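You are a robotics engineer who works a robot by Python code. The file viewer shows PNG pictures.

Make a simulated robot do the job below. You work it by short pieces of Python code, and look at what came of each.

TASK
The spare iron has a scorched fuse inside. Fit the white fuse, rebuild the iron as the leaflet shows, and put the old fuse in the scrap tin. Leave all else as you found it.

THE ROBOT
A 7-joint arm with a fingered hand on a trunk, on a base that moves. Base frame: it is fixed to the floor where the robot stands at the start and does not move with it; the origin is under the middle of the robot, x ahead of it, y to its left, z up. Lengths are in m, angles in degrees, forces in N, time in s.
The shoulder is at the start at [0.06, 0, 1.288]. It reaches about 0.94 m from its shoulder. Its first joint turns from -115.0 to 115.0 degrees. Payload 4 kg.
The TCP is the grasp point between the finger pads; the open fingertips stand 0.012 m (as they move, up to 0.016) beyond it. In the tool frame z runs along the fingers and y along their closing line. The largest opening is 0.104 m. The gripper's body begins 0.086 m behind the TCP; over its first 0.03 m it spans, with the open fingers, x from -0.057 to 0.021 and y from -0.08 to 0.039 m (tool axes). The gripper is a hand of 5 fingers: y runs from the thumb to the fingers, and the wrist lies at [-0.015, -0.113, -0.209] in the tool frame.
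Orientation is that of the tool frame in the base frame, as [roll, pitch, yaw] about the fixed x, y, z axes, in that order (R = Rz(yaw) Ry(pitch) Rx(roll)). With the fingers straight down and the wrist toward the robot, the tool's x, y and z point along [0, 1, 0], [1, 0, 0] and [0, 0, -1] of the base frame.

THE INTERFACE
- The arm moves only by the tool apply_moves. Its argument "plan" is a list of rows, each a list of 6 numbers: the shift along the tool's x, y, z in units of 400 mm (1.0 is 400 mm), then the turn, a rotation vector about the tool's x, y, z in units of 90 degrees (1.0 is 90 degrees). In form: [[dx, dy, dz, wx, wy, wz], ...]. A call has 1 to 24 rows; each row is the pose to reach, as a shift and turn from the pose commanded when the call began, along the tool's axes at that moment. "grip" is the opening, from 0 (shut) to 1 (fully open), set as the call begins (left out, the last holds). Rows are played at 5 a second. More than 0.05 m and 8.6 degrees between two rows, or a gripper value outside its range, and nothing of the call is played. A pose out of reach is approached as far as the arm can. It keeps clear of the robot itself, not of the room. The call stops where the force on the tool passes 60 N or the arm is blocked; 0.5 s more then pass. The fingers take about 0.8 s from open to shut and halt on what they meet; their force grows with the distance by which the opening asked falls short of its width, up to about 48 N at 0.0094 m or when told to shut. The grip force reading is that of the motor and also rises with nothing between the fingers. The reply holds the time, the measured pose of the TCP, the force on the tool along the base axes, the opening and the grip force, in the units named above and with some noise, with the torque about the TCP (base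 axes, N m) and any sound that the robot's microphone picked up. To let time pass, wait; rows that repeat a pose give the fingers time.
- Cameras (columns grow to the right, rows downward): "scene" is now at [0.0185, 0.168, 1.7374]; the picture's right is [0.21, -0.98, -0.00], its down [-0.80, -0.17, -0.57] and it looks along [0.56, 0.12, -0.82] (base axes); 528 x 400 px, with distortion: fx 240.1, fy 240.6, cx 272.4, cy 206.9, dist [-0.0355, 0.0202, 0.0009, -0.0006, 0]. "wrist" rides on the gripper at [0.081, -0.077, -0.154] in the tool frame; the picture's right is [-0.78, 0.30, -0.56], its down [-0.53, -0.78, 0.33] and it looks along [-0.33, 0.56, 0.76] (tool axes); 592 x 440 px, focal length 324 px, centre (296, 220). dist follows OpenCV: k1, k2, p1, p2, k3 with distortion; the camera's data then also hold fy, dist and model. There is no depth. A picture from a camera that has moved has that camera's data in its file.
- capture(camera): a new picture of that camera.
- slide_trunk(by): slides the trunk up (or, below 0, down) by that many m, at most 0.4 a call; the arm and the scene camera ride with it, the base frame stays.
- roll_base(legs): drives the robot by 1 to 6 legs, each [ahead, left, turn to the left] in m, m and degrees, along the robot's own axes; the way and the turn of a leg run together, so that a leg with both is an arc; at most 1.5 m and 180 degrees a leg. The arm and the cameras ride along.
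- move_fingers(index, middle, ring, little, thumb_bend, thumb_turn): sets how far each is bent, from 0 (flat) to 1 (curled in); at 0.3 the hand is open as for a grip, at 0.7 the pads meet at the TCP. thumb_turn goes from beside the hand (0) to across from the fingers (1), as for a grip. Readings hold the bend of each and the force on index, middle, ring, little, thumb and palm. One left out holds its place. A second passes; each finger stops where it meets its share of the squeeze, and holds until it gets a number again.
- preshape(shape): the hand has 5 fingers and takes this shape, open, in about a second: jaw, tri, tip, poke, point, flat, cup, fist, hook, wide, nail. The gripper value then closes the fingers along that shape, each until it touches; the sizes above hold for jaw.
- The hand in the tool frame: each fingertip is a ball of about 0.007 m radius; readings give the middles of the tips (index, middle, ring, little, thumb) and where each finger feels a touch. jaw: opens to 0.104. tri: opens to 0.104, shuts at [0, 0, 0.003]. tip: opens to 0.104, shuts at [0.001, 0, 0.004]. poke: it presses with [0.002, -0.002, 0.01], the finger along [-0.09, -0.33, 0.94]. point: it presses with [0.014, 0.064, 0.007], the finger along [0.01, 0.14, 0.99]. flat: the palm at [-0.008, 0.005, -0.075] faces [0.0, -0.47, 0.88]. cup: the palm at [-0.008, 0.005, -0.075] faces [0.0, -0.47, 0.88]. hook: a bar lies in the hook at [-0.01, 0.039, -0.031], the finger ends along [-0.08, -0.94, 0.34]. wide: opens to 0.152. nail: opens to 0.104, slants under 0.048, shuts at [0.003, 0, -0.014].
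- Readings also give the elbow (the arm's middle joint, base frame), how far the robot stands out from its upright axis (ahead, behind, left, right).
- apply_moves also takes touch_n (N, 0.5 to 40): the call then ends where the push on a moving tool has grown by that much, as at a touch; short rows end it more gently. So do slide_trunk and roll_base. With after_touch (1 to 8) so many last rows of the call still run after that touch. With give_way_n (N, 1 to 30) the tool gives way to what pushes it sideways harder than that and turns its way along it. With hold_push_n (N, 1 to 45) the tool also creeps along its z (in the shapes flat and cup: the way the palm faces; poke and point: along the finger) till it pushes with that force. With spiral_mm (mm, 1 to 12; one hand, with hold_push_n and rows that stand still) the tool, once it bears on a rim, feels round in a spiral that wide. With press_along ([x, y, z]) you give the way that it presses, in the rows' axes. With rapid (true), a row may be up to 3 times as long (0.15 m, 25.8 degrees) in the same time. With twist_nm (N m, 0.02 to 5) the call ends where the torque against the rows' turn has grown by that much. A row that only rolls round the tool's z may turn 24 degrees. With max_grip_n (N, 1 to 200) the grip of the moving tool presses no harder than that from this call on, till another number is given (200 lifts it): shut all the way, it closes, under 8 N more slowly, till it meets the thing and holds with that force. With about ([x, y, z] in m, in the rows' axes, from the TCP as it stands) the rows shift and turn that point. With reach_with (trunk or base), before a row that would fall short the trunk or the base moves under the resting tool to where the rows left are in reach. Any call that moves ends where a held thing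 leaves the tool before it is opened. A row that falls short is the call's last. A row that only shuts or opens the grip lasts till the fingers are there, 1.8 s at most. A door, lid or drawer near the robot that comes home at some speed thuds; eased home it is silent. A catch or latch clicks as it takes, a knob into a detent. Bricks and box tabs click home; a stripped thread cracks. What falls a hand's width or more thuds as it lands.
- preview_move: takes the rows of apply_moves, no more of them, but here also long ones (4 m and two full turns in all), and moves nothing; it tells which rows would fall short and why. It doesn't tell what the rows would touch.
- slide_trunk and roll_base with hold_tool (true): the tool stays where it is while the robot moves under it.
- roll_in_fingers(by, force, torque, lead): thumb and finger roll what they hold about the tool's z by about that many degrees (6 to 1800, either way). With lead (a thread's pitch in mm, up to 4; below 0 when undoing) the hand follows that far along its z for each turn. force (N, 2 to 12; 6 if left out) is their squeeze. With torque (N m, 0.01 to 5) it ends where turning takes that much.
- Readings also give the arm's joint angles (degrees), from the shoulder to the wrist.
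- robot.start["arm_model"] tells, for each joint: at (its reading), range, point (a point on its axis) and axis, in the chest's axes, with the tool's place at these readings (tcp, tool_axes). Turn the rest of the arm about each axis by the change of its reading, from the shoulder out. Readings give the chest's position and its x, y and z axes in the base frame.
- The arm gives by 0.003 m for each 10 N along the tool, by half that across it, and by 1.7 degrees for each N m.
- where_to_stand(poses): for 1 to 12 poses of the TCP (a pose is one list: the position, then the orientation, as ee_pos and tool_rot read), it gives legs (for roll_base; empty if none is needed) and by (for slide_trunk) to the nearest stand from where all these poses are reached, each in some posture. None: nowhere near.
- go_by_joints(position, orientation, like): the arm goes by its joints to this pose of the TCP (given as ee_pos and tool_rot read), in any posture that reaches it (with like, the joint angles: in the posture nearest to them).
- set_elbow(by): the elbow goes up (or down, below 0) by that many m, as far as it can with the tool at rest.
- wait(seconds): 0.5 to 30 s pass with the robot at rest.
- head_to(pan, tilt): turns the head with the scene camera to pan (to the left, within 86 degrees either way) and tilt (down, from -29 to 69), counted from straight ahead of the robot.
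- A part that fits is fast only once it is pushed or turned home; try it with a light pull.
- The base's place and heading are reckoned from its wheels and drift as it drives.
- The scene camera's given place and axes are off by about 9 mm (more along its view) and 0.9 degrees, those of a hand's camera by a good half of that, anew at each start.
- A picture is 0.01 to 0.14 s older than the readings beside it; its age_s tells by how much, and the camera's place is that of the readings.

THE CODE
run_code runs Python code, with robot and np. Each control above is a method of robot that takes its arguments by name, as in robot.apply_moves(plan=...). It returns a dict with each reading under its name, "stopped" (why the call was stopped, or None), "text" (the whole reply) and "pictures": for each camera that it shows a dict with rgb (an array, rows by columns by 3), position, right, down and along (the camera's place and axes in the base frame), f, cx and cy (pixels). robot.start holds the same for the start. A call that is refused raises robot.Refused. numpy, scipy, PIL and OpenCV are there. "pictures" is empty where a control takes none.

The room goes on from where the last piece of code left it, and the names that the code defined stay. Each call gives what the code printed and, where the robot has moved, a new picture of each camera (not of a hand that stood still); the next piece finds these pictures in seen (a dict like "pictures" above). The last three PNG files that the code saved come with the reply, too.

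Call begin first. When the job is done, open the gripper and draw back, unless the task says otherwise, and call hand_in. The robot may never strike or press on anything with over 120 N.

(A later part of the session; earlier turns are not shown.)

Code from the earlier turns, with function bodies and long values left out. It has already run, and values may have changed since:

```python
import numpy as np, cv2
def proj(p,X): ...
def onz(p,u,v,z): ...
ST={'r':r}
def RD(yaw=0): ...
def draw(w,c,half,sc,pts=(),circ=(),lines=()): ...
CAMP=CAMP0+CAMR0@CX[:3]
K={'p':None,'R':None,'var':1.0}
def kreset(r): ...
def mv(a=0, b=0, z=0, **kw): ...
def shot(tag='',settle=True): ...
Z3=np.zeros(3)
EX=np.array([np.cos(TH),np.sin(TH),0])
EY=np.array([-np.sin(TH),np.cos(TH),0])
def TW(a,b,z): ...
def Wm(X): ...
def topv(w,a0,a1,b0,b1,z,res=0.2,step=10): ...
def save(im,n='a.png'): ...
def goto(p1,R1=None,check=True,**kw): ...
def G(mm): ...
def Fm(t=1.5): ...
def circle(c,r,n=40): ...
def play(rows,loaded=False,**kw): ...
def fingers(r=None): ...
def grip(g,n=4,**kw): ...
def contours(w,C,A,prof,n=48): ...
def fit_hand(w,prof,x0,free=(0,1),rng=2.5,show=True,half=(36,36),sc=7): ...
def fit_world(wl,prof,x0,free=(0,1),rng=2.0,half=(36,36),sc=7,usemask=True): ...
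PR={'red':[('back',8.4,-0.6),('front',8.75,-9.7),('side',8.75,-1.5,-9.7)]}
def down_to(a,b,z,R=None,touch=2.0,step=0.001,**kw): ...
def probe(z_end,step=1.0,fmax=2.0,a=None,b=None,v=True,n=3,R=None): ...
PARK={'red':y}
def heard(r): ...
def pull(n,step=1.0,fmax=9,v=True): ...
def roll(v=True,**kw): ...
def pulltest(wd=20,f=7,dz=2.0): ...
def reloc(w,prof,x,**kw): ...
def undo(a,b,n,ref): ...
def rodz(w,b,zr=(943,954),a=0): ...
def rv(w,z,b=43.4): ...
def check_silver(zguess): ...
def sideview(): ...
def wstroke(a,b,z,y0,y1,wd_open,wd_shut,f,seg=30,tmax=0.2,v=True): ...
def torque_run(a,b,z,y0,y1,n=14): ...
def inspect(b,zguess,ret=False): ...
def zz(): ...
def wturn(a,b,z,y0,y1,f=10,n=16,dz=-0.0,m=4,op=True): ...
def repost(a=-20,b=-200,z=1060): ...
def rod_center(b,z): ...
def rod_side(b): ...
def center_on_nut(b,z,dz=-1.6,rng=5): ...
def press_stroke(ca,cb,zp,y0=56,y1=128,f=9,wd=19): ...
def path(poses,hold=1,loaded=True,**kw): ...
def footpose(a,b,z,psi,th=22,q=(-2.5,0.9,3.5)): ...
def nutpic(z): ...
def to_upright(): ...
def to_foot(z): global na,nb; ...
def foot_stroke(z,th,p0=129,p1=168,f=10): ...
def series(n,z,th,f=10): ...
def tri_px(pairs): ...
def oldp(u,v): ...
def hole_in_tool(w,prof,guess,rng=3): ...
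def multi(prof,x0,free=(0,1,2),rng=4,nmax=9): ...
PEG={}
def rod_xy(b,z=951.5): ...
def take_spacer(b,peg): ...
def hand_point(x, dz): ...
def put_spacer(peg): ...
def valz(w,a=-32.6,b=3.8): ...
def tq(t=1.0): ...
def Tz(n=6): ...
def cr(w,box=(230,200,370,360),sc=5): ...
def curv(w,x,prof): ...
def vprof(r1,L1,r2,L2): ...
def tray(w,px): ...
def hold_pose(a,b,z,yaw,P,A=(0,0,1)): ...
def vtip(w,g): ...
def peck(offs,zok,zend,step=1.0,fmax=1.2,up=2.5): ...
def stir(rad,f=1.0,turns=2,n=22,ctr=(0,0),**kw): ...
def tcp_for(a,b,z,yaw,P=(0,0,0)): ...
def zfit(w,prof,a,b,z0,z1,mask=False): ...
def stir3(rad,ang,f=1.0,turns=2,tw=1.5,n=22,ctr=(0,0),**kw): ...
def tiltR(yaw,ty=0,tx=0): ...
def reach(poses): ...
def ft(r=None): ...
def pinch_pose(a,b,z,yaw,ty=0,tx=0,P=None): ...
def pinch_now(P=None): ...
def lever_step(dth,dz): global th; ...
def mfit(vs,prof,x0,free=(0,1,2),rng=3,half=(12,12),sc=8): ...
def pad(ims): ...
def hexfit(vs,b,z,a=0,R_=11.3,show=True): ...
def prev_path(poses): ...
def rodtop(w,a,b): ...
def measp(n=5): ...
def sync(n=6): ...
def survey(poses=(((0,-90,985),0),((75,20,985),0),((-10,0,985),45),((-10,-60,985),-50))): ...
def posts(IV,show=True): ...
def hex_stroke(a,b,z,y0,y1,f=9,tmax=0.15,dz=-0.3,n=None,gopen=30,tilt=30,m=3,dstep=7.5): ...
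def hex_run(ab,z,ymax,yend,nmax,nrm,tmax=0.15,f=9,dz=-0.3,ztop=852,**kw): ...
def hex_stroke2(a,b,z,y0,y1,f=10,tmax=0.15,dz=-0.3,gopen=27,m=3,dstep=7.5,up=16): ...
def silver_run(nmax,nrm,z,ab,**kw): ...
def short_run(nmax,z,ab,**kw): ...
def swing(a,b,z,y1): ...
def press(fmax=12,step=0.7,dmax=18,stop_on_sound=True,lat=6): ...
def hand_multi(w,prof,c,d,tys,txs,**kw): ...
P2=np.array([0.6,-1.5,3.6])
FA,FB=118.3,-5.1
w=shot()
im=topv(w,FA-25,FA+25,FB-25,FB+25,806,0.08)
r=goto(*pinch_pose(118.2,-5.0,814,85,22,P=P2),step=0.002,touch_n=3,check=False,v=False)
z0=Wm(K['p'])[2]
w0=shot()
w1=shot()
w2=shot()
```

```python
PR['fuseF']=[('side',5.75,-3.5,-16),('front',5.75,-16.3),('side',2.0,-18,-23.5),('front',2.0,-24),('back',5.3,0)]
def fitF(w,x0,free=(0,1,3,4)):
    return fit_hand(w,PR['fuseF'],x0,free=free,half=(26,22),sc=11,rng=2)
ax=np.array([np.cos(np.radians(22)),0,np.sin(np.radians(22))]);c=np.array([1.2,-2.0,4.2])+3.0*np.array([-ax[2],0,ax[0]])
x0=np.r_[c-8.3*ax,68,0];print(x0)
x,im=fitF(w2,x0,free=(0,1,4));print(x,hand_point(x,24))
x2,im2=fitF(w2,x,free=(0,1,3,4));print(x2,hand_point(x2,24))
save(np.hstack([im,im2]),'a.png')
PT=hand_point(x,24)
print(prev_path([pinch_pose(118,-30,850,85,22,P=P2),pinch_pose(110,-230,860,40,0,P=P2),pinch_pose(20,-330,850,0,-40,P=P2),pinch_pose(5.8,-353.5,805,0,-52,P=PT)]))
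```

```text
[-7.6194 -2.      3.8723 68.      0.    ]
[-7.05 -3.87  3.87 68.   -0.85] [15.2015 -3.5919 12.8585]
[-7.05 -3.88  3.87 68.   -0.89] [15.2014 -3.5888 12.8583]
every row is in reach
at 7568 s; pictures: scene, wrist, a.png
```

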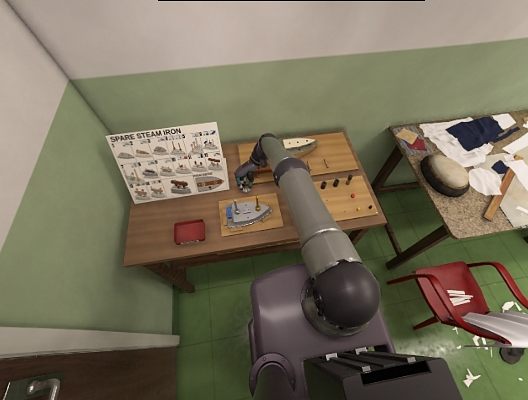

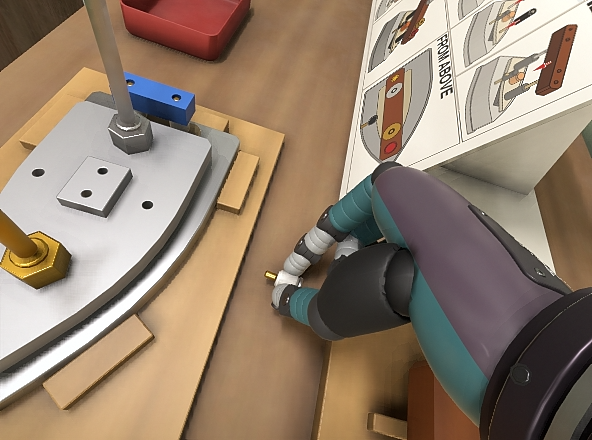

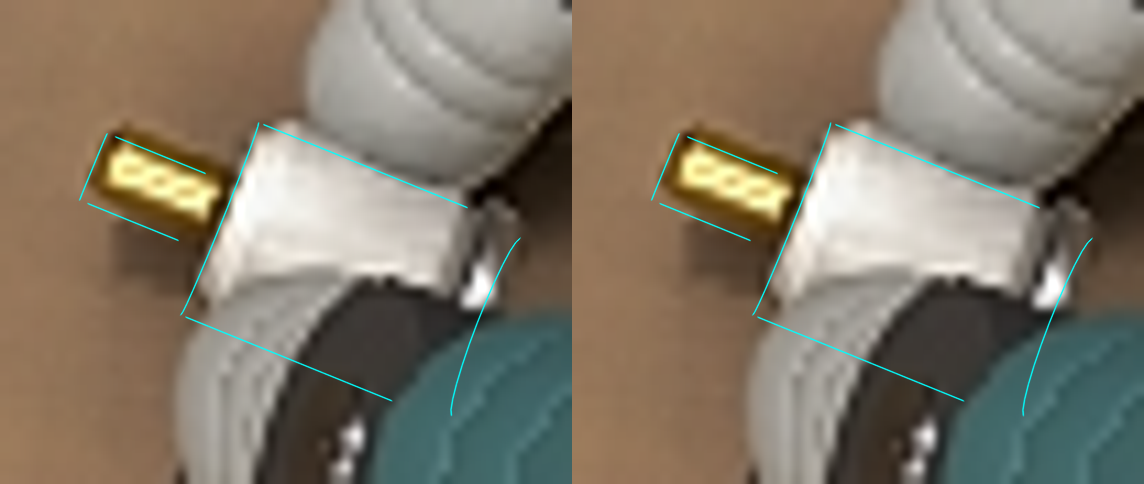

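```python
PT=np.array([14.3,-2.2,14.3])
goto(*pinch_pose(118,-15,850,85,22,P=P2),v=False,check=False,step=0.02)
goto(*pinch_pose(110,-230,862,40,0,P=P2),v=False,check=False,step=0.03)
goto(*pinch_pose(20,-335,855,0,-40,P=P2),v=False,check=False,step=0.03)
r=goto(*pinch_pose(6.1,-353.4,819,0,-52,P=PT),check=False,step=0.008,v=False);print(sync(4),pinch_now(PT),Fm(0.5));fingers()
w=shot()
x,im=fitF(w,np.array([-7.8,-2.3,5.3,68,0]),free=(0,1,4));print(x,hand_point(x,24))
im2=draw(w,proj(w,TW(6.1,-353.4,818)),(26,22),11,lines=[(proj(w,circle(TW(6.1,-353.4,812.6),0.00265)),(0,255,0))])
save(np.hstack([im,im2]),'a.png')
```

```text
stop stopped in row 9: the held thing left the tool; the commanded pose is now the measured one | cmd [  35.3 -317.8  856.7] meas [  35.3 -317.8  856.7] [  6.18   1.71 -31.56] | F [-0.1  0.6 -1.1] T [0.02, 0.03, 0.03] | w 0.0 g 5.3 [0.1, 0.1, 0.0, 0.0, 0.0, 0.0] ['stopped in row 9: the held thing left the tool; the commanded pose is now the measured one']
Traceback (most recent call last):
  File "code211", line 4, in <module>
    goto(*pinch_pose(20,-335,855,0,-40,P=P2),v=False,check=False,step=0.03)
    ~~~~^^^^^^^^^^^^^^^^^^^^^^^^^^^^^^^^^^^^^^^^^^^^^^^^^^^^^^^^^^^^^^^^^^^
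  File "code28", line 8, in goto
    return _goto(p1,R1,**kw)
  File "code23", line 59, in goto
    r=play(rows,loaded,**kw)
  File "code30", line 8, in play
    brief(r);raise RuntimeError('stopped')
             ^^^^^^^^^^^^^^^^^^^^^^^^^^^^^
RuntimeError: stopped
at 7574 s; pictures: scene, wrist
```

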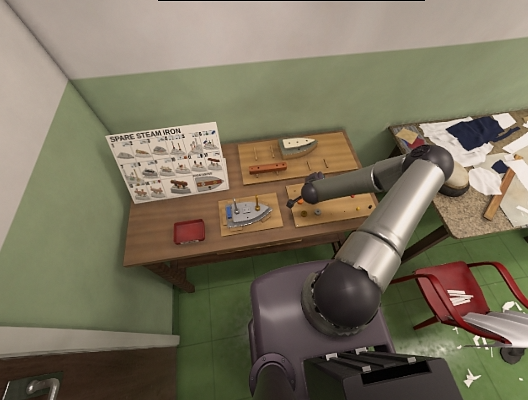

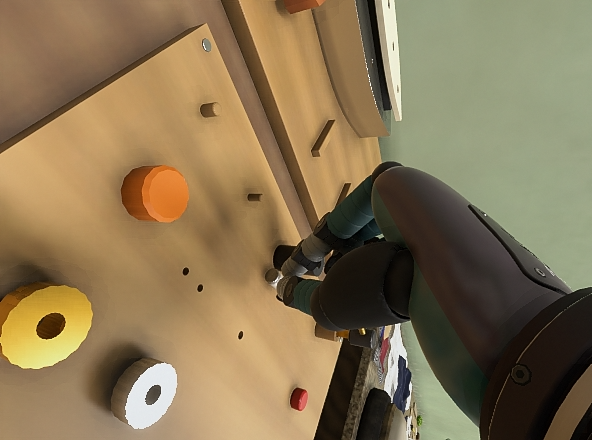

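```python
sync(3);mv(z=50,v=False,step=0.01);grip(G(22),n=4)
FV=survey((((50,-330,930),0),((90,-420,930),0),((20,-380,930),40)))
save(np.hstack([w['rgb'] for w in FV[:2]]),'b.png')
save(np.hstack([topv(w,0,120,-420,-300,818.4,0.24) for w in FV]),'a.png')
```

```text
at 7590 s; pictures: scene, wrist, b.png, a.png
```

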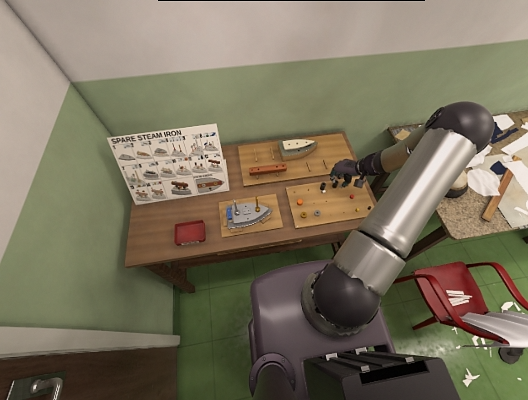

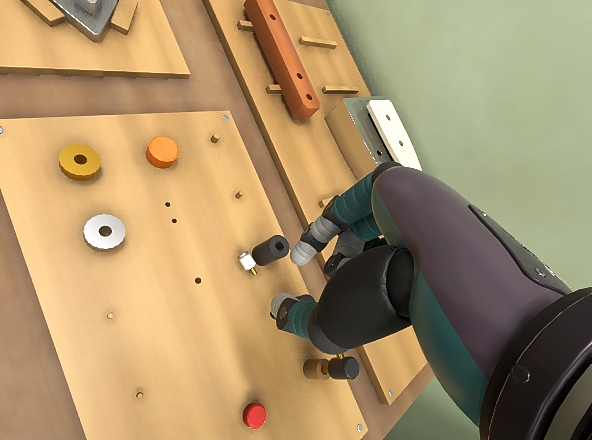

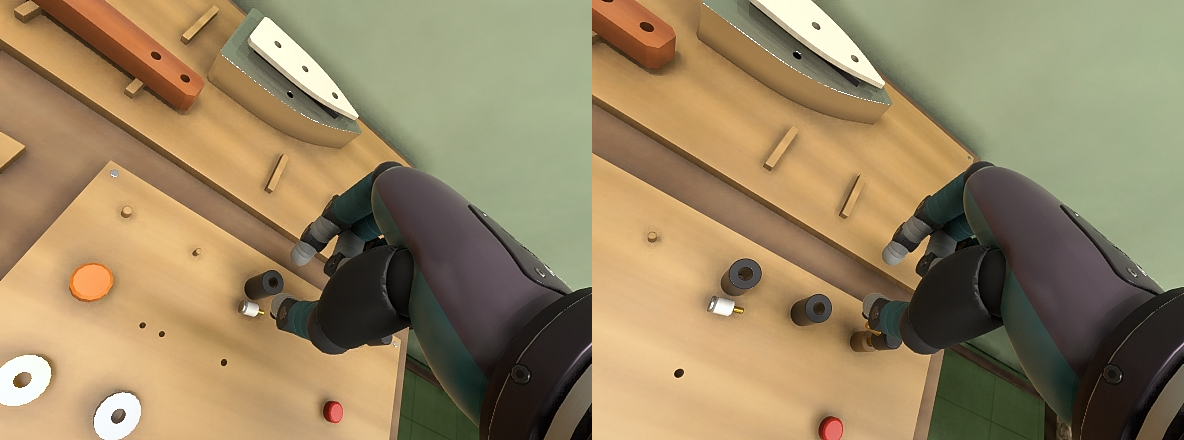

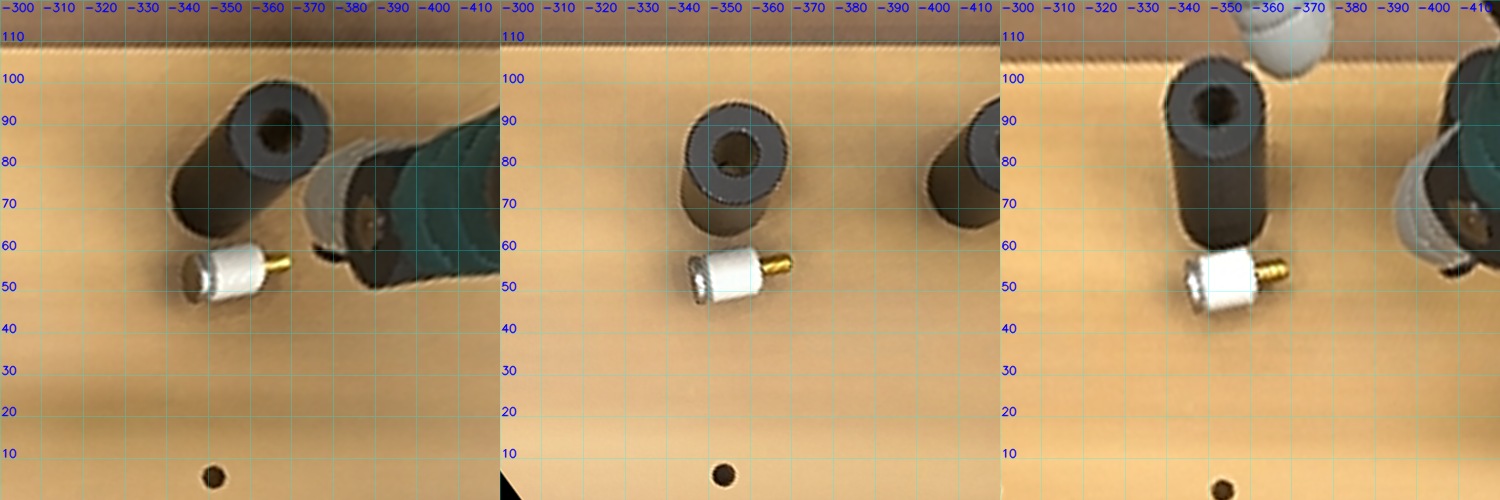

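```python
ST['r']=robot.preshape(shape='tri');grip(G(33),n=5,max_grip_n=8)
goto(TW(75,-353.5,900),RD(0),v=False);sync(4);wa=shot()
goto(TW(75,-353.5,868),RD(0),v=False,step=0.008);sync(5);wb=shot()
y,im=fit_world([wa,wb],PR['spacer'],(75.5,-353.8,848.4),rng=2.5,half=(30,30),sc=6);print('spacer',y)
down_to(y[0]-1.0,y[1],843.6,RD(0),touch=3,step=0.004,v=False);sync(4)
goto(TW(y[0]-1.0,y[1],843.6),RD(0),v=False,loaded=True)
grip(G(13),n=8,max_grip_n=8);print(Fm());fingers()
F,h=pull(6,2.5,3);assert F[2]>-2.5
mv(z=30,v=False,step=0.008)
a,b=PEG['p1'][:2]
goto(TW(a,b,890),RD(0),v=False,step=0.02);goto(TW(a,b,872),RD(0),v=False,step=0.008);sync(5);w=shot()
x,im2=fit_hand(w,PR['spacerH'],(-0.5,0.8,-5,0,0),free=(0,1,3,4),half=(40,30),sc=6);q=hand_point(x,35.8);print('in hand',x,'bottom',q.round(1))
ta,tb=a-q[1],b-q[0]
goto(TW(ta,tb,857),RD(0),v=False,step=0.004)
probe(841,1.5,1.2)
save(np.hstack([im,im2]),'a.png')
```

```text
spacer [  74.26 -353.71  848.4 ]
[ 0.25 -0.06 -0.1 ]
  tips [[8.3, 15.6, 3.9], [-9.5, 14.3, 4.4], [0.2, -15.0, 2.4]] w 0.0174 g 5.7 [1.9, 3.2, 0.0, 0.0, 4.7, 0.0] ['touch: [[0.006, 0.0099, 0.004], [-0.0068, 0.0092, 0.0037], -, -, [0.0, -0.0095, 0.0024]]']
  pull 846.1:(0.6,0.2,-0.2)w17.2 848.6:(0.2,0.3,-0.2)w17.2 851.1:(0.1,-0.2,0.0)w17.7 853.6:(-0.0,0.2,-0.2)w17.0 856.1:(-0.1,-0.4,-0.4)w17.0 858.6:(0.1,-0.2,-0.5)w17.0
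in hand [ 0.34  1.21 -5.    0.53 -0.42] bottom [ 0.7  1.5 30.8]
  force 855.5:(0.1,0.1,-0.3) 853.8:(-0.0,0.3,0.9) 852.4:(-0.1,0.0,-0.5) 850.9:(0.3,0.2,-0.1) 849.0:(0.4,0.0,-0.2) 847.5:(0.6,-0.2,-0.5) 846.0:(0.4,0.1,0.1) 844.4:(0.8,-0.5,0.1) 842.8:(0.6,0.1,1.1) 841.3:(0.8,-0.3,3.5)
at 7644 s; pictures: scene, wrist, a.png
```

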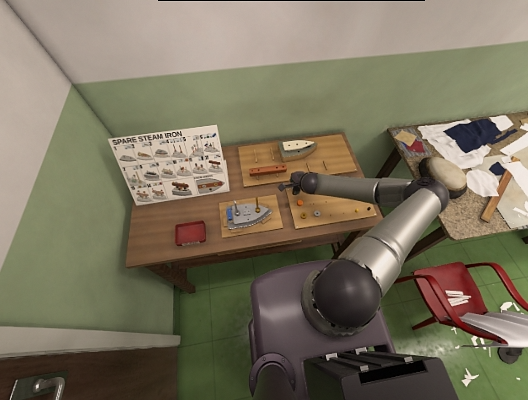

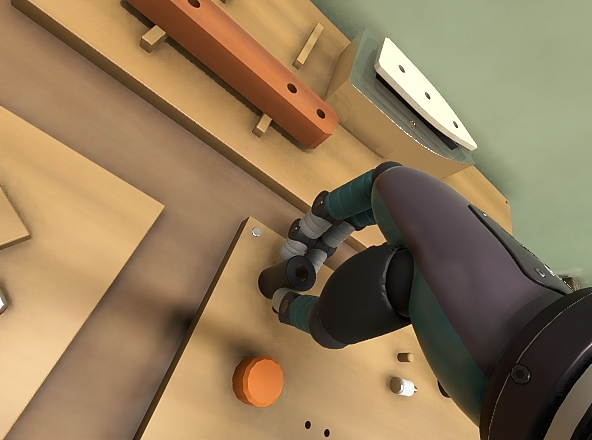

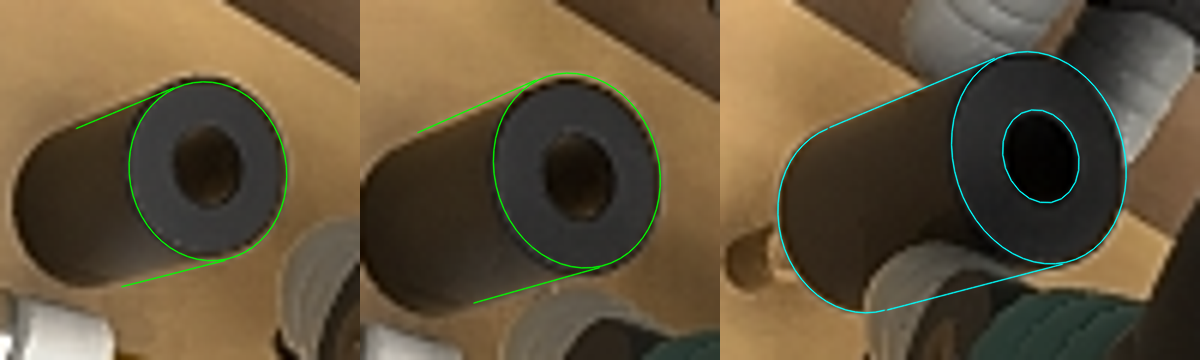

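```python
mv(z=1.2,v=False,loaded=True);grip(G(34),n=6);mv(z=35,step=0.005,v=False);PARK['p1']=np.array([75.4,-223.3,848.4]);PARK.pop('p3',None)
ST['r']=robot.preshape(shape='tip');grip(G(2),n=6,max_grip_n=6)
goto(TW(60,-340,900),RD(40),v=False)
goto(*pinch_pose(64.5,-355,850,100,0,P=(1,-0.3,3.6)),v=False);sync(5);w=shot()
im=topv(w,25,90,-385,-325,818.4,0.12)
r=goto(*pinch_pose(64.3,-354.5,832,100,0,P=(1,-0.3,3.6)),v=False,step=0.003,touch_n=3,check=False);sync(4)
z0=Wm(K['p'])[2];why,log=probe(z0-7.5,1.0,1.0)
mv(a=-19.7,b=-3.5,step=0.001,v=False,touch_n=4,check=False)
mv(a=3,v=False);mv(z=40,step=0.005,v=False)
FV=survey((((60,-400,915),0),((30,-370,900),0)))
save(np.hstack([im]+[topv(w,10,75,-385,-325,818.4,0.12) for w in FV]),'a.png')
```

```text
end 834.9:(0.3,-0.0,-0.4) 834.0:(-0.4,-0.2,0.0) 833.1:(0.1,0.0,-0.1) 832.1:(-0.2,0.3,-0.1) 831.3:(0.1,0.1,0.2) 830.3:(0.0,0.0,0.1) 829.4:(0.3,0.2,-0.1) 828.4:(-0.3,-0.1,0.3)
at 7697 s; pictures: scene, wrist, a.png
```

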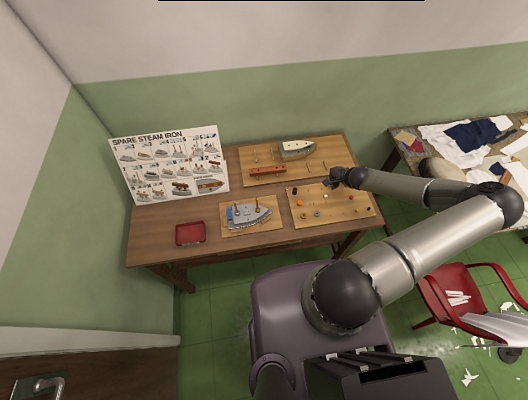

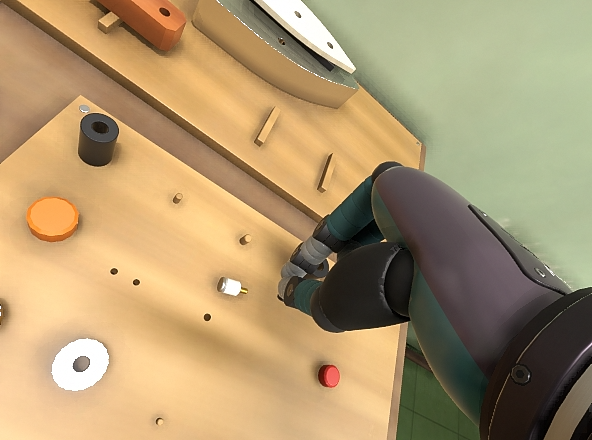

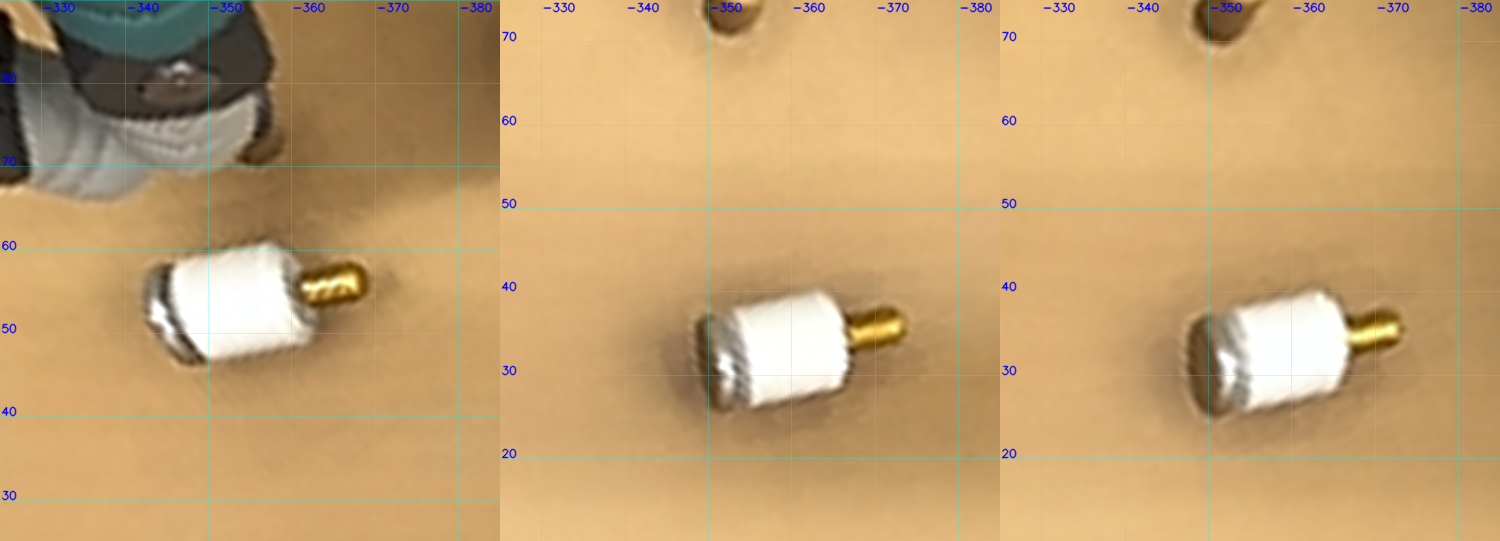

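```python
grip(G(22),n=5,max_grip_n=5)
P3=np.array([0.9,-1.9,3.8])
print(prev_path([pinch_pose(32.9,-358.2,880,11,-50,P=P3),pinch_pose(32.9,-358.2,820,11,-50,P=P3),pinch_pose(76,-353,835,11,-50,P=P3),pinch_pose(30,-353,850,5,0,P=P3),pinch_pose(5.8,-353.5,822,0,40,P=P3)]))
goto(*pinch_pose(32.9,-358.2,890,11,-50,P=P3),v=False);sync(3)
r=goto(*pinch_pose(32.9,-358.2,834,11,-50,P=P3),step=0.004,touch_n=3,check=False);print(sync(6),r['elbow'])
w=shot()
def lyingF(top,hd): # contours of the lying fuse
    A=-(np.cos(np.radians(hd))*EX+np.sin(np.radians(hd))*EY);return lambda w:contours(w,TW(*top),A,PR['fuseF'])
c=lyingF((31.3,-350,818.4),-79)(w)
save(draw(w,proj(w,TW(33,-358,820)),(36,30),10,lines=[(proj(w,Q),(0,255,0)) for Q in c]),'a.png')
```

```text
every row is in reach
stop None | cmd [  34.2 -355.7  837. ] meas [  34.  -356.   836.9] [ 10.97   8.15 -43.04] | F [-0.   0.1  0.2] T [-0.02, 0.0, -0.01] | w 0.0223 g 0.1 [0.0, 0.0, 0.0, 0.0, 0.0, 0.0] 
[-0.2 -0.3 -0.1] [0.3784, -0.115, 1.2173]
at 7711 s; pictures: scene, wrist, a.png
```

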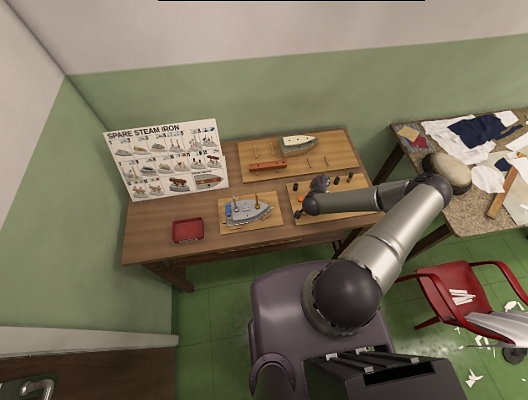

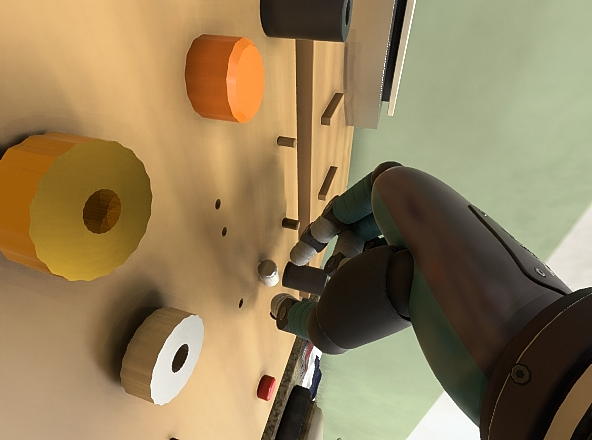

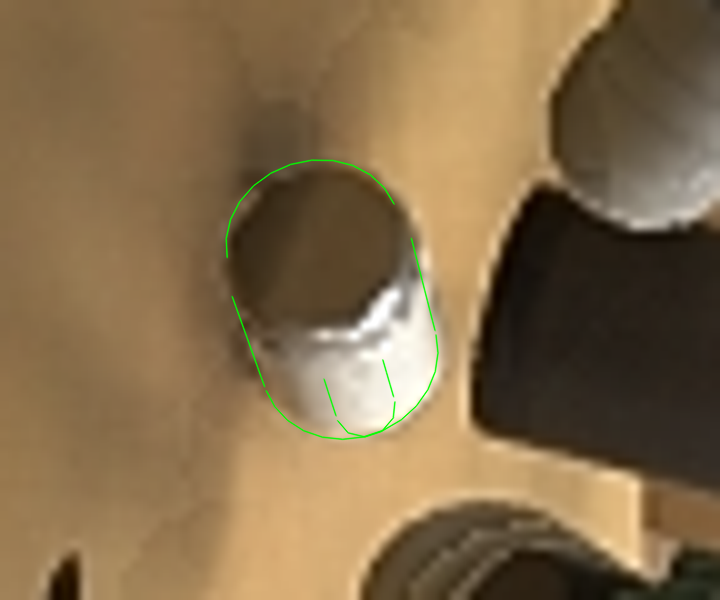

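```python
goto(*pinch_pose(32.7,-358.3,826,11,-50,P=P3),step=0.002,touch_n=3,check=False,v=False);sync(6)
goto(*pinch_pose(32.7,-358.3,825,11,-50,P=P3),v=False,loaded=True)
z0=Wm(K['p'])[2];why,log=probe(z0-7,0.6,1.2);print(pinch_now(P3));w0=shot()
grip(G(0),n=9,max_grip_n=5);fingers()
PA,PB=76.2,-353.3
ps=[pinch_pose(32.7,-358.3,z,11,-50,P=P3) for z in (826,831,836)]+[pinch_pose(32.7+(PA-32.7)*t,-358.3+(PB+358.3)*t,836,11,-50,P=P3) for t in (0.33,0.66,1,1)]+[pinch_pose(PA,PB,z,11,-50,P=P3) for z in (834,832,830.5,829.5,828.7,828,827.3,826.7)]
r=path(ps,hold=2,loaded=True);print(Fm(0.6),pinch_now(P3));fingers()
w1=shot()
save(np.hstack([cr(w,(255,240,325,310),9) for w in (w0,w1)]),'a.png')
```

```text
force 827.5:(-0.0,0.3,-0.2) 827.2:(0.1,0.0,-0.2) 826.7:(-0.3,0.4,0.3) 826.0:(0.1,-0.3,-0.0) 825.4:(-0.1,-0.3,-0.1) 824.9:(0.1,-0.3,0.1) 824.3:(-0.1,-0.1,0.3) 823.6:(0.3,0.5,1.9)
[  33.3 -357.5  820.4]
  tips [[0.9, 11.6, 5.5], [-7.6, -3.4, -55.1], [-1.2, -9.5, 2.2]] w 0.0042 g 4.7 [9.8, 0.0, 0.0, 0.0, 5.9, 0.0] ['touch: [[0.0019, 0.0096, 0.008], -, -, -, [-0.0001, -0.0036, 0.004]]']
[0.42 0.15 3.75] [  76.2 -353.3  826.7]
  tips [[2.1, 5.9, 3.9], [-8.1, -2.7, -55.8], [-1.3, -4.9, 2.0]] w 0.0021 g 4.5 [3.1, 0.1, 0.0, 0.0, 3.9, 0.1] ['touch: [[0.0023, 0.0008, 0.0036], -, -, -, [0.0017, -0.0034, 0.0049]]']
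at 7735 s; pictures: scene, wrist, a.png
```

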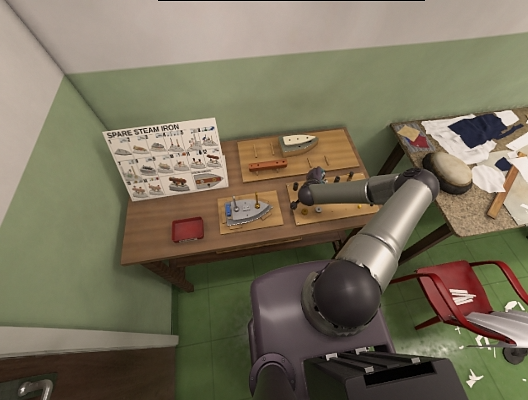

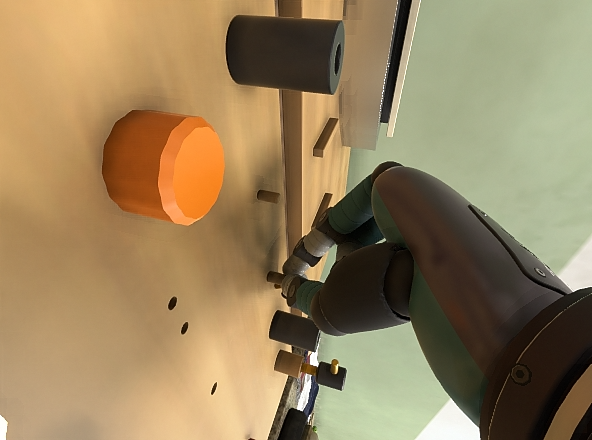

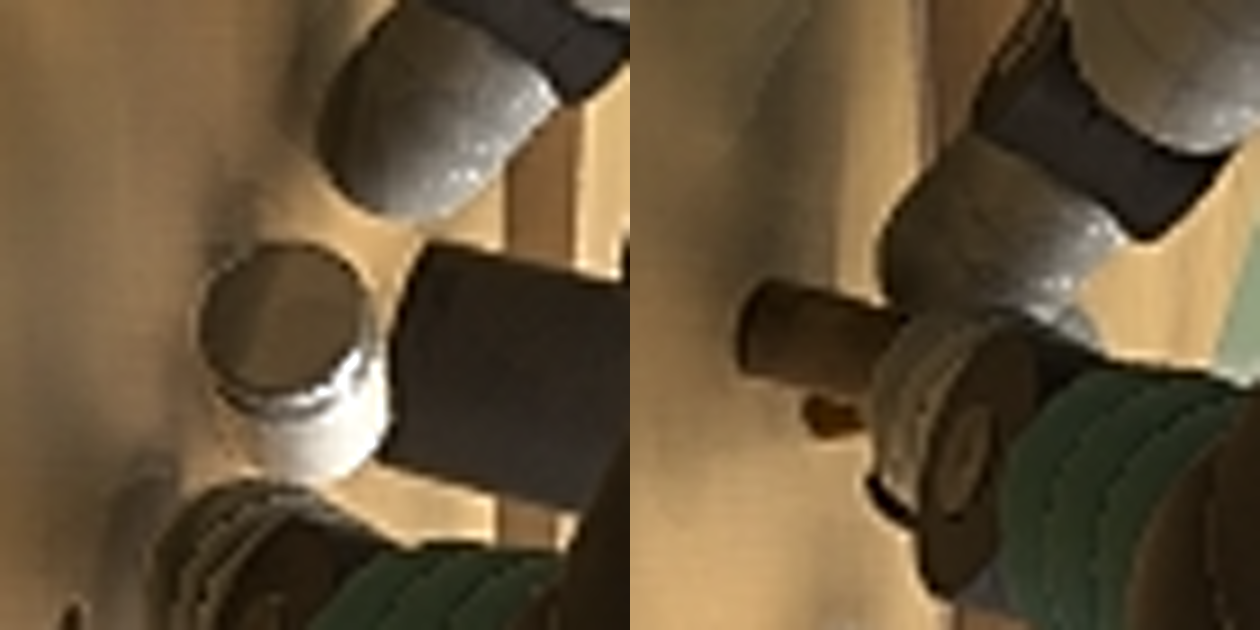

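```python
mv(z=6,v=False,step=0.002,loaded=True,check=False,touch_n=20);w1=shot();fingers()
mv(z=14,v=False,step=0.003,loaded=True,check=False,touch_n=20);sync(3);w2=shot();fingers()
save(np.hstack([cr(w,(245,240,325,320),9) for w in (w1,w2)]),'a.png')
```

```text
tips [[1.2, 4.2, 3.0], [-9.4, -4.7, -53.1], [0.0, -5.5, 2.2]] w 0.0022 g 3.3 [0.1, 0.0, 0.1, 0.1, 0.0, 0.0] []
stop stopped in row 4: the held thing left the tool; the commanded pose is now the measured one | cmd [  77.4 -351.2  841.1] meas [  77.4 -351.2  841.1] [ 10.96   8.24 -43.08] | F [0.2 0.8 0.1] T [-0.03, -0.01, 0.0] | w 0.0005 g 5.0 [0.0, 0.0, 0.0, 0.0, 0.0, 0.0] ['stopped in row 4: the held thing left the tool; the commanded pose is now the measured one']
  tips [[1.2, 4.2, 3.0], [-8.9, -2.8, -56.6], [0.2, -5.2, 2.1]] w 0.0006 g 4.7 [0.0, 0.0, 0.1, 0.0, 0.1, 0.1] []
at 7741 s; pictures: scene, wrist, a.png
```

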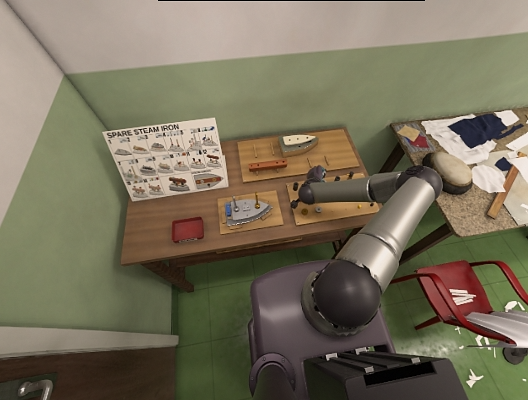

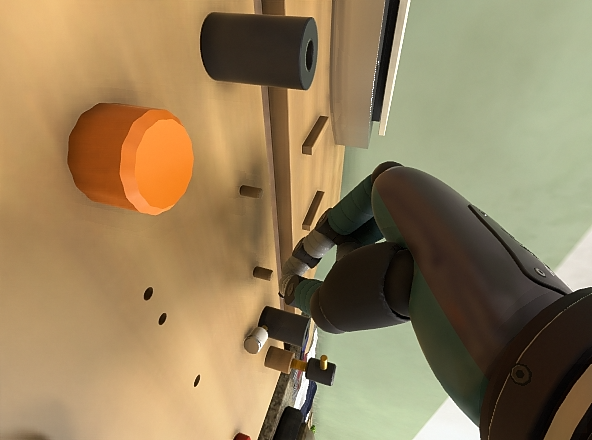

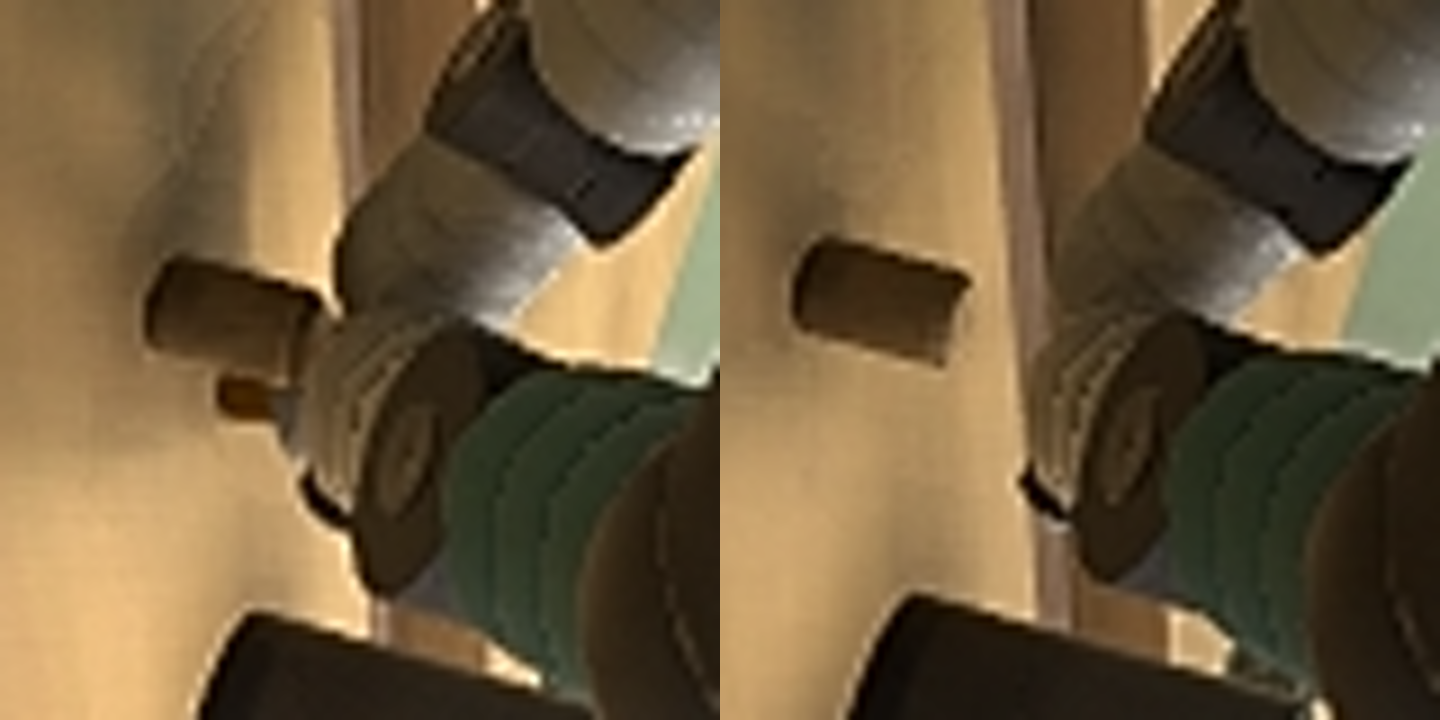

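```python
mv(z=45,v=False,step=0.01);grip(G(22),n=4)
FV=survey((((50,-400,930),0),((80,-450,925),0)))
save(np.hstack([topv(w,10,100,-450,-360,818.4,0.15) for w in FV]),'a.png')
sc_=robot.capture(camera='scene')['pictures']['scene']
for px in ((400,268),(470,262),(495,290),(410,305),(470,350)):
    print(px,[Wm(onz(sc_,*px,z)).round(0).tolist() for z in (0.45,0.65)])
PNL=np.array([3,0,-6.])
for yaw in (90,70,50,110):
    ps=[pinch_pose(5.8,-353.5,930,yaw,-20,P=PNL),pinch_pose(5.8,-353.5,900,yaw,-72,P=PNL),pinch_pose(5.8,-353.5,822,yaw,-72,P=PNL)]
    p,R=ps[-1];print(yaw,'cam',Wm(p+R@CAMP),'wrist',Wm(p+R@np.array([-.015,-.113,-.209])),prev_path(ps)[:250])
```

```text
(400, 268) [[-274.0, -745.0, 450.0], [-308.0, -628.0, 650.0]]
(470, 262) [[-320.0, -1131.0, 450.0], [-346.0, -953.0, 650.0]]
(495, 290) [[-474.0, -1169.0, 450.0], [-475.0, -984.0, 650.0]]
(410, 305) [[-454.0, -711.0, 450.0], [-458.0, -600.0, 650.0]]
(470, 350) [[-682.0, -888.0, 450.0], [-650.0, -748.0, 650.0]]
90 cam [-168.1 -436.4  791.9] wrist [-181.7 -466.5  901.8] would fall short: row 1, 2, 3 (row 1: joint 7 at its end (1 is at the shoulder); short by 0.118 m and 90.0 degrees; another posture of the arm reaches the last pose; with reach_with the robot looks for a place from which the rows are in reach)
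70 cam [-186.  -371.9  791.9] wrist [-209.  -395.6  901.8] would fall short: row 1, 2, 3 (row 1: joint 7 at its end (1 is at the shoulder); short by 0.115 m and 70.0 degrees; another posture of the arm reaches the last pose; with reach_with the robot looks for a place from which the rows are in reach)
50 cam [-180.7 -305.2  791.9] wrist [-210.5 -319.5  901.8] would fall short: row 1, 2 (row 1: joint 7 at its end (1 is at the shoulder); short by 0.111 m and 50.0 degrees; another posture of the arm reaches the last pose; with reach_with the robot looks for a place from which the rows are in reach)
110 cam [-129.3 -490.8  791.9] wrist [-131.7 -523.8  901.8] would fall short: row 1, 2, 3 (row 1: joint 7 at its end (1 is at the shoulder); short by 0.119 m and 110.0 degrees; another posture of the arm reaches the last pose; with reach_with the robot looks for a place from which the rows are in reach)
at 7752 s; pictures: scene, wrist, a.png
```

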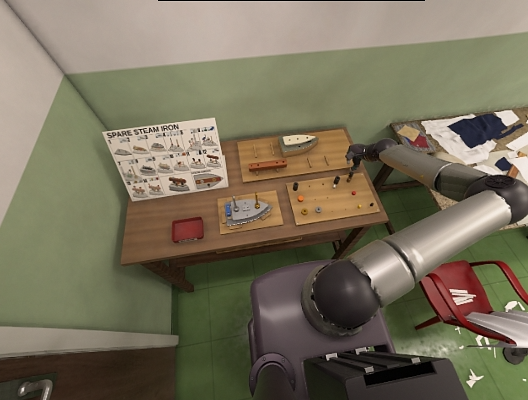

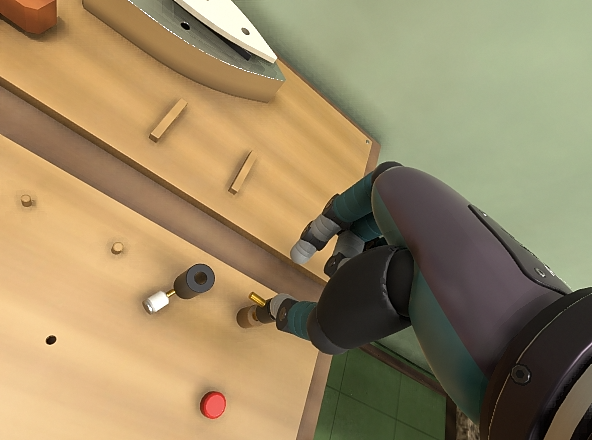

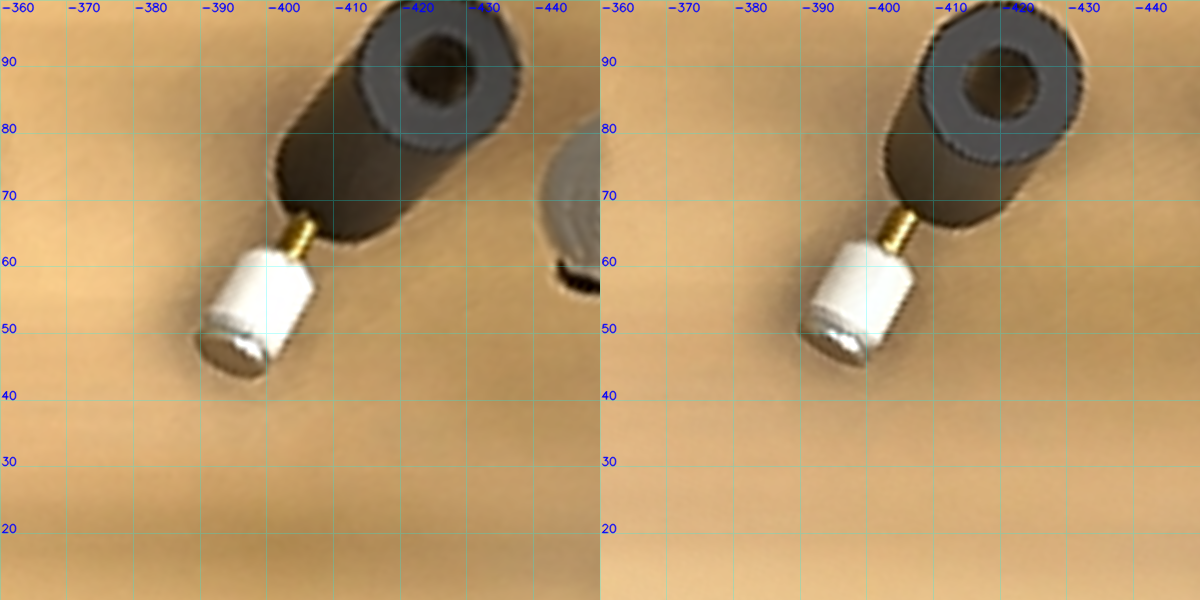

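```python
goto(TW(40,-380,960),RD(0),v=False);repost()
ST['r']=robot.preshape(shape='nail');grip(G(21.5),n=8,max_grip_n=5);ft()
tips=np.array(ST['r']['fingertips'])*1000;PNL=(tips[0]+tips[4])/2;print(PNL)
print(prev_path([pinch_pose(54.3,-398.8,930,-60,0,P=PNL),pinch_pose(54.3,-398.8,930,-119,0,P=PNL),pinch_pose(54.3,-398.8,820,-119,0,P=PNL),pinch_pose(20,-360,930,-30,0,P=PNL),pinch_pose(20,-360,930,60,0,P=PNL),pinch_pose(5.8,-353.5,900,70,-72,P=PNL),pinch_pose(5.8,-353.5,822,70,-72,P=PNL)]))
goto(*pinch_pose(54.3,-398.8,930,-60,0,P=PNL),v=False)
goto(*pinch_pose(54.0,-398.6,900,-119,0,P=PNL),v=False)
r=goto(*pinch_pose(54.0,-398.6,845,-119,0,P=PNL),step=0.004,touch_n=3,check=False);print(sync(6),r['elbow'],r['joint angles'])
w=shot()
c=lyingF((47,-394.7,818.4),-29.2)(w)
save(draw(w,proj(w,TW(54,-398.8,828)),(46,36),8,lines=[(proj(w,Q),(0,255,0)) for Q in c]),'a.png')
```

```text
None [48.3, 31.1, 44.4, 127.2, 56.4, -13.4, -75.9] [0.3417, 0.0541, 1.5568] [ -19.1 -200.1 1060.2]
   [0.72, 0.93, 0.95, 0.96, 0.5, 1.0] [[3.4, 18.1, -12.8], [-9.3, -3.6, -46.9], [-24.3, -7.7, -54.8], [-35.6, -8.3, -62.4], [1.8, -19.0, -15.0]] nail [0.0, 0.1, 0.1, 0.1, 0.0, 0.0]
[  2.6   -0.45 -13.9 ]
every row is in reach
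stop None | cmd [  51.4 -397.8  831. ] meas [  51.3 -397.9  830.9] [-119.1     0.04    0.01] | F [-0.1 -0.3  0. ] T [0.0, -0.03, 0.0] | w 0.0203 g 0.0 [0.1, 0.0, 0.1, 0.0, 0.1, 0.0] 
[-0.2 -0.3 -0. ] [0.4992, -0.0374, 1.2885] [31.9, 84.1, 34.1, 66.0, 100.1, -73.6, -32.5]
at 7773 s; pictures: scene, wrist, a.png
```

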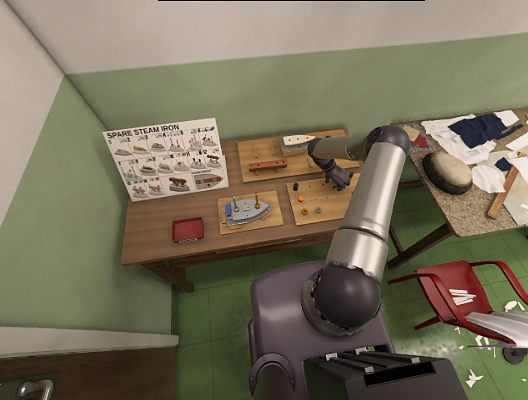

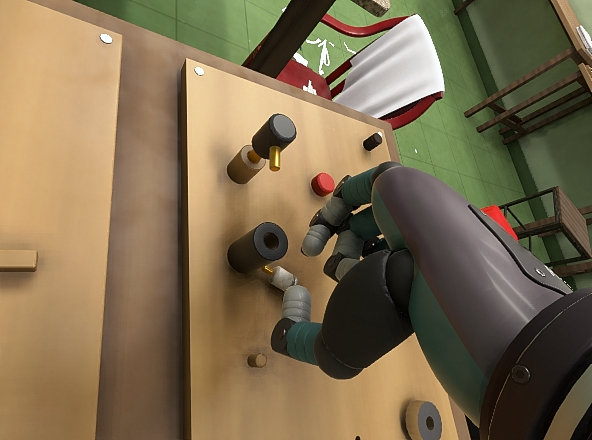

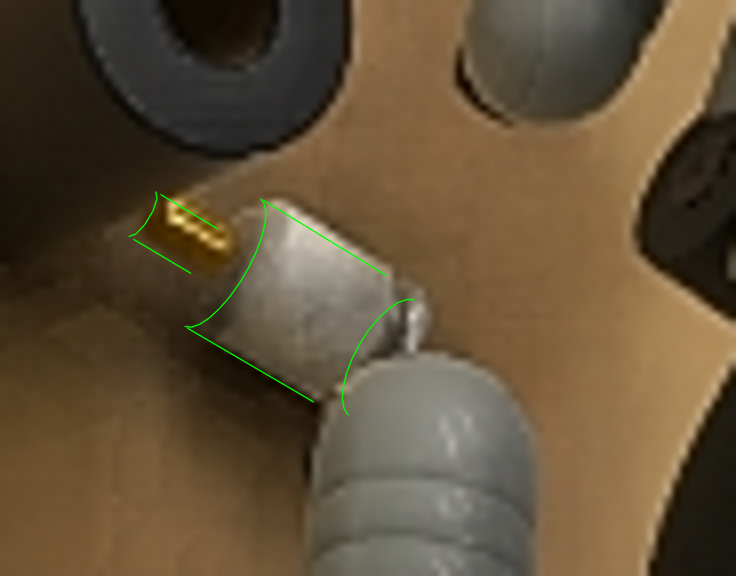

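```python
r=goto(*pinch_pose(54.0,-398.6,829,-119,0,P=PNL),step=0.002,touch_n=3,check=False,v=False);sync(6)
goto(*pinch_pose(54.0,-398.6,828,-119,0,P=PNL),v=False,loaded=True)
z0=Wm(K['p'])[2];why,log=probe(z0-12,0.7,2.2);print(pinch_now(PNL));w0=shot()
r=play([(Z3,Z3)]*8,grip=0.0,max_grip_n=5,hold_push_n=3);fingers();print(pinch_now(PNL),r['contact_force'])
w1=shot()
mv(z=8,step=0.008,v=False,loaded=True,check=False,touch_n=20);Fm(5);fingers();w2=shot()
save(np.hstack([cr(w,(265,235,335,305),7) for w in (w0,w1,w2)]),'a.png')
```

```text
force 813.4:(-0.1,-0.3,0.5) 812.6:(0.4,-0.2,0.1) 812.0:(-0.0,-0.2,-0.0) 811.3:(0.2,-0.2,0.7) 810.8:(-0.1,-0.5,0.4) 810.1:(-0.3,-2.2,1.6) 809.5:(-0.5,-3.1,2.2)
[  53.3 -398.8  823.4]
  tips [[4.0, 9.3, -13.2], [-9.3, -2.8, -56.7], [3.0, -13.2, -16.0]] w 0.006 g 5.1 [5.6, 0.0, 0.0, 0.0, 6.3, 0.0] ['touch: [[0.0022, 0.0045, -0.011], -, -, -, [0.0013, -0.0073, -0.0121]]']
[  54.2 -399.   822.5] [-0.6, 0.5, 2.0]
  tips [[4.1, 7.5, -12.5], [-9.3, -2.8, -56.7], [2.7, -13.6, -14.6]] w 0.0052 g 5.1 [4.1, 0.0, 0.0, 0.1, 4.2, 0.0] ['touch: [[0.0029, 0.0025, -0.0122], -, -, -, [0.0031, -0.0071, -0.013]]']
at 7800 s; pictures: scene, wrist, a.png
```

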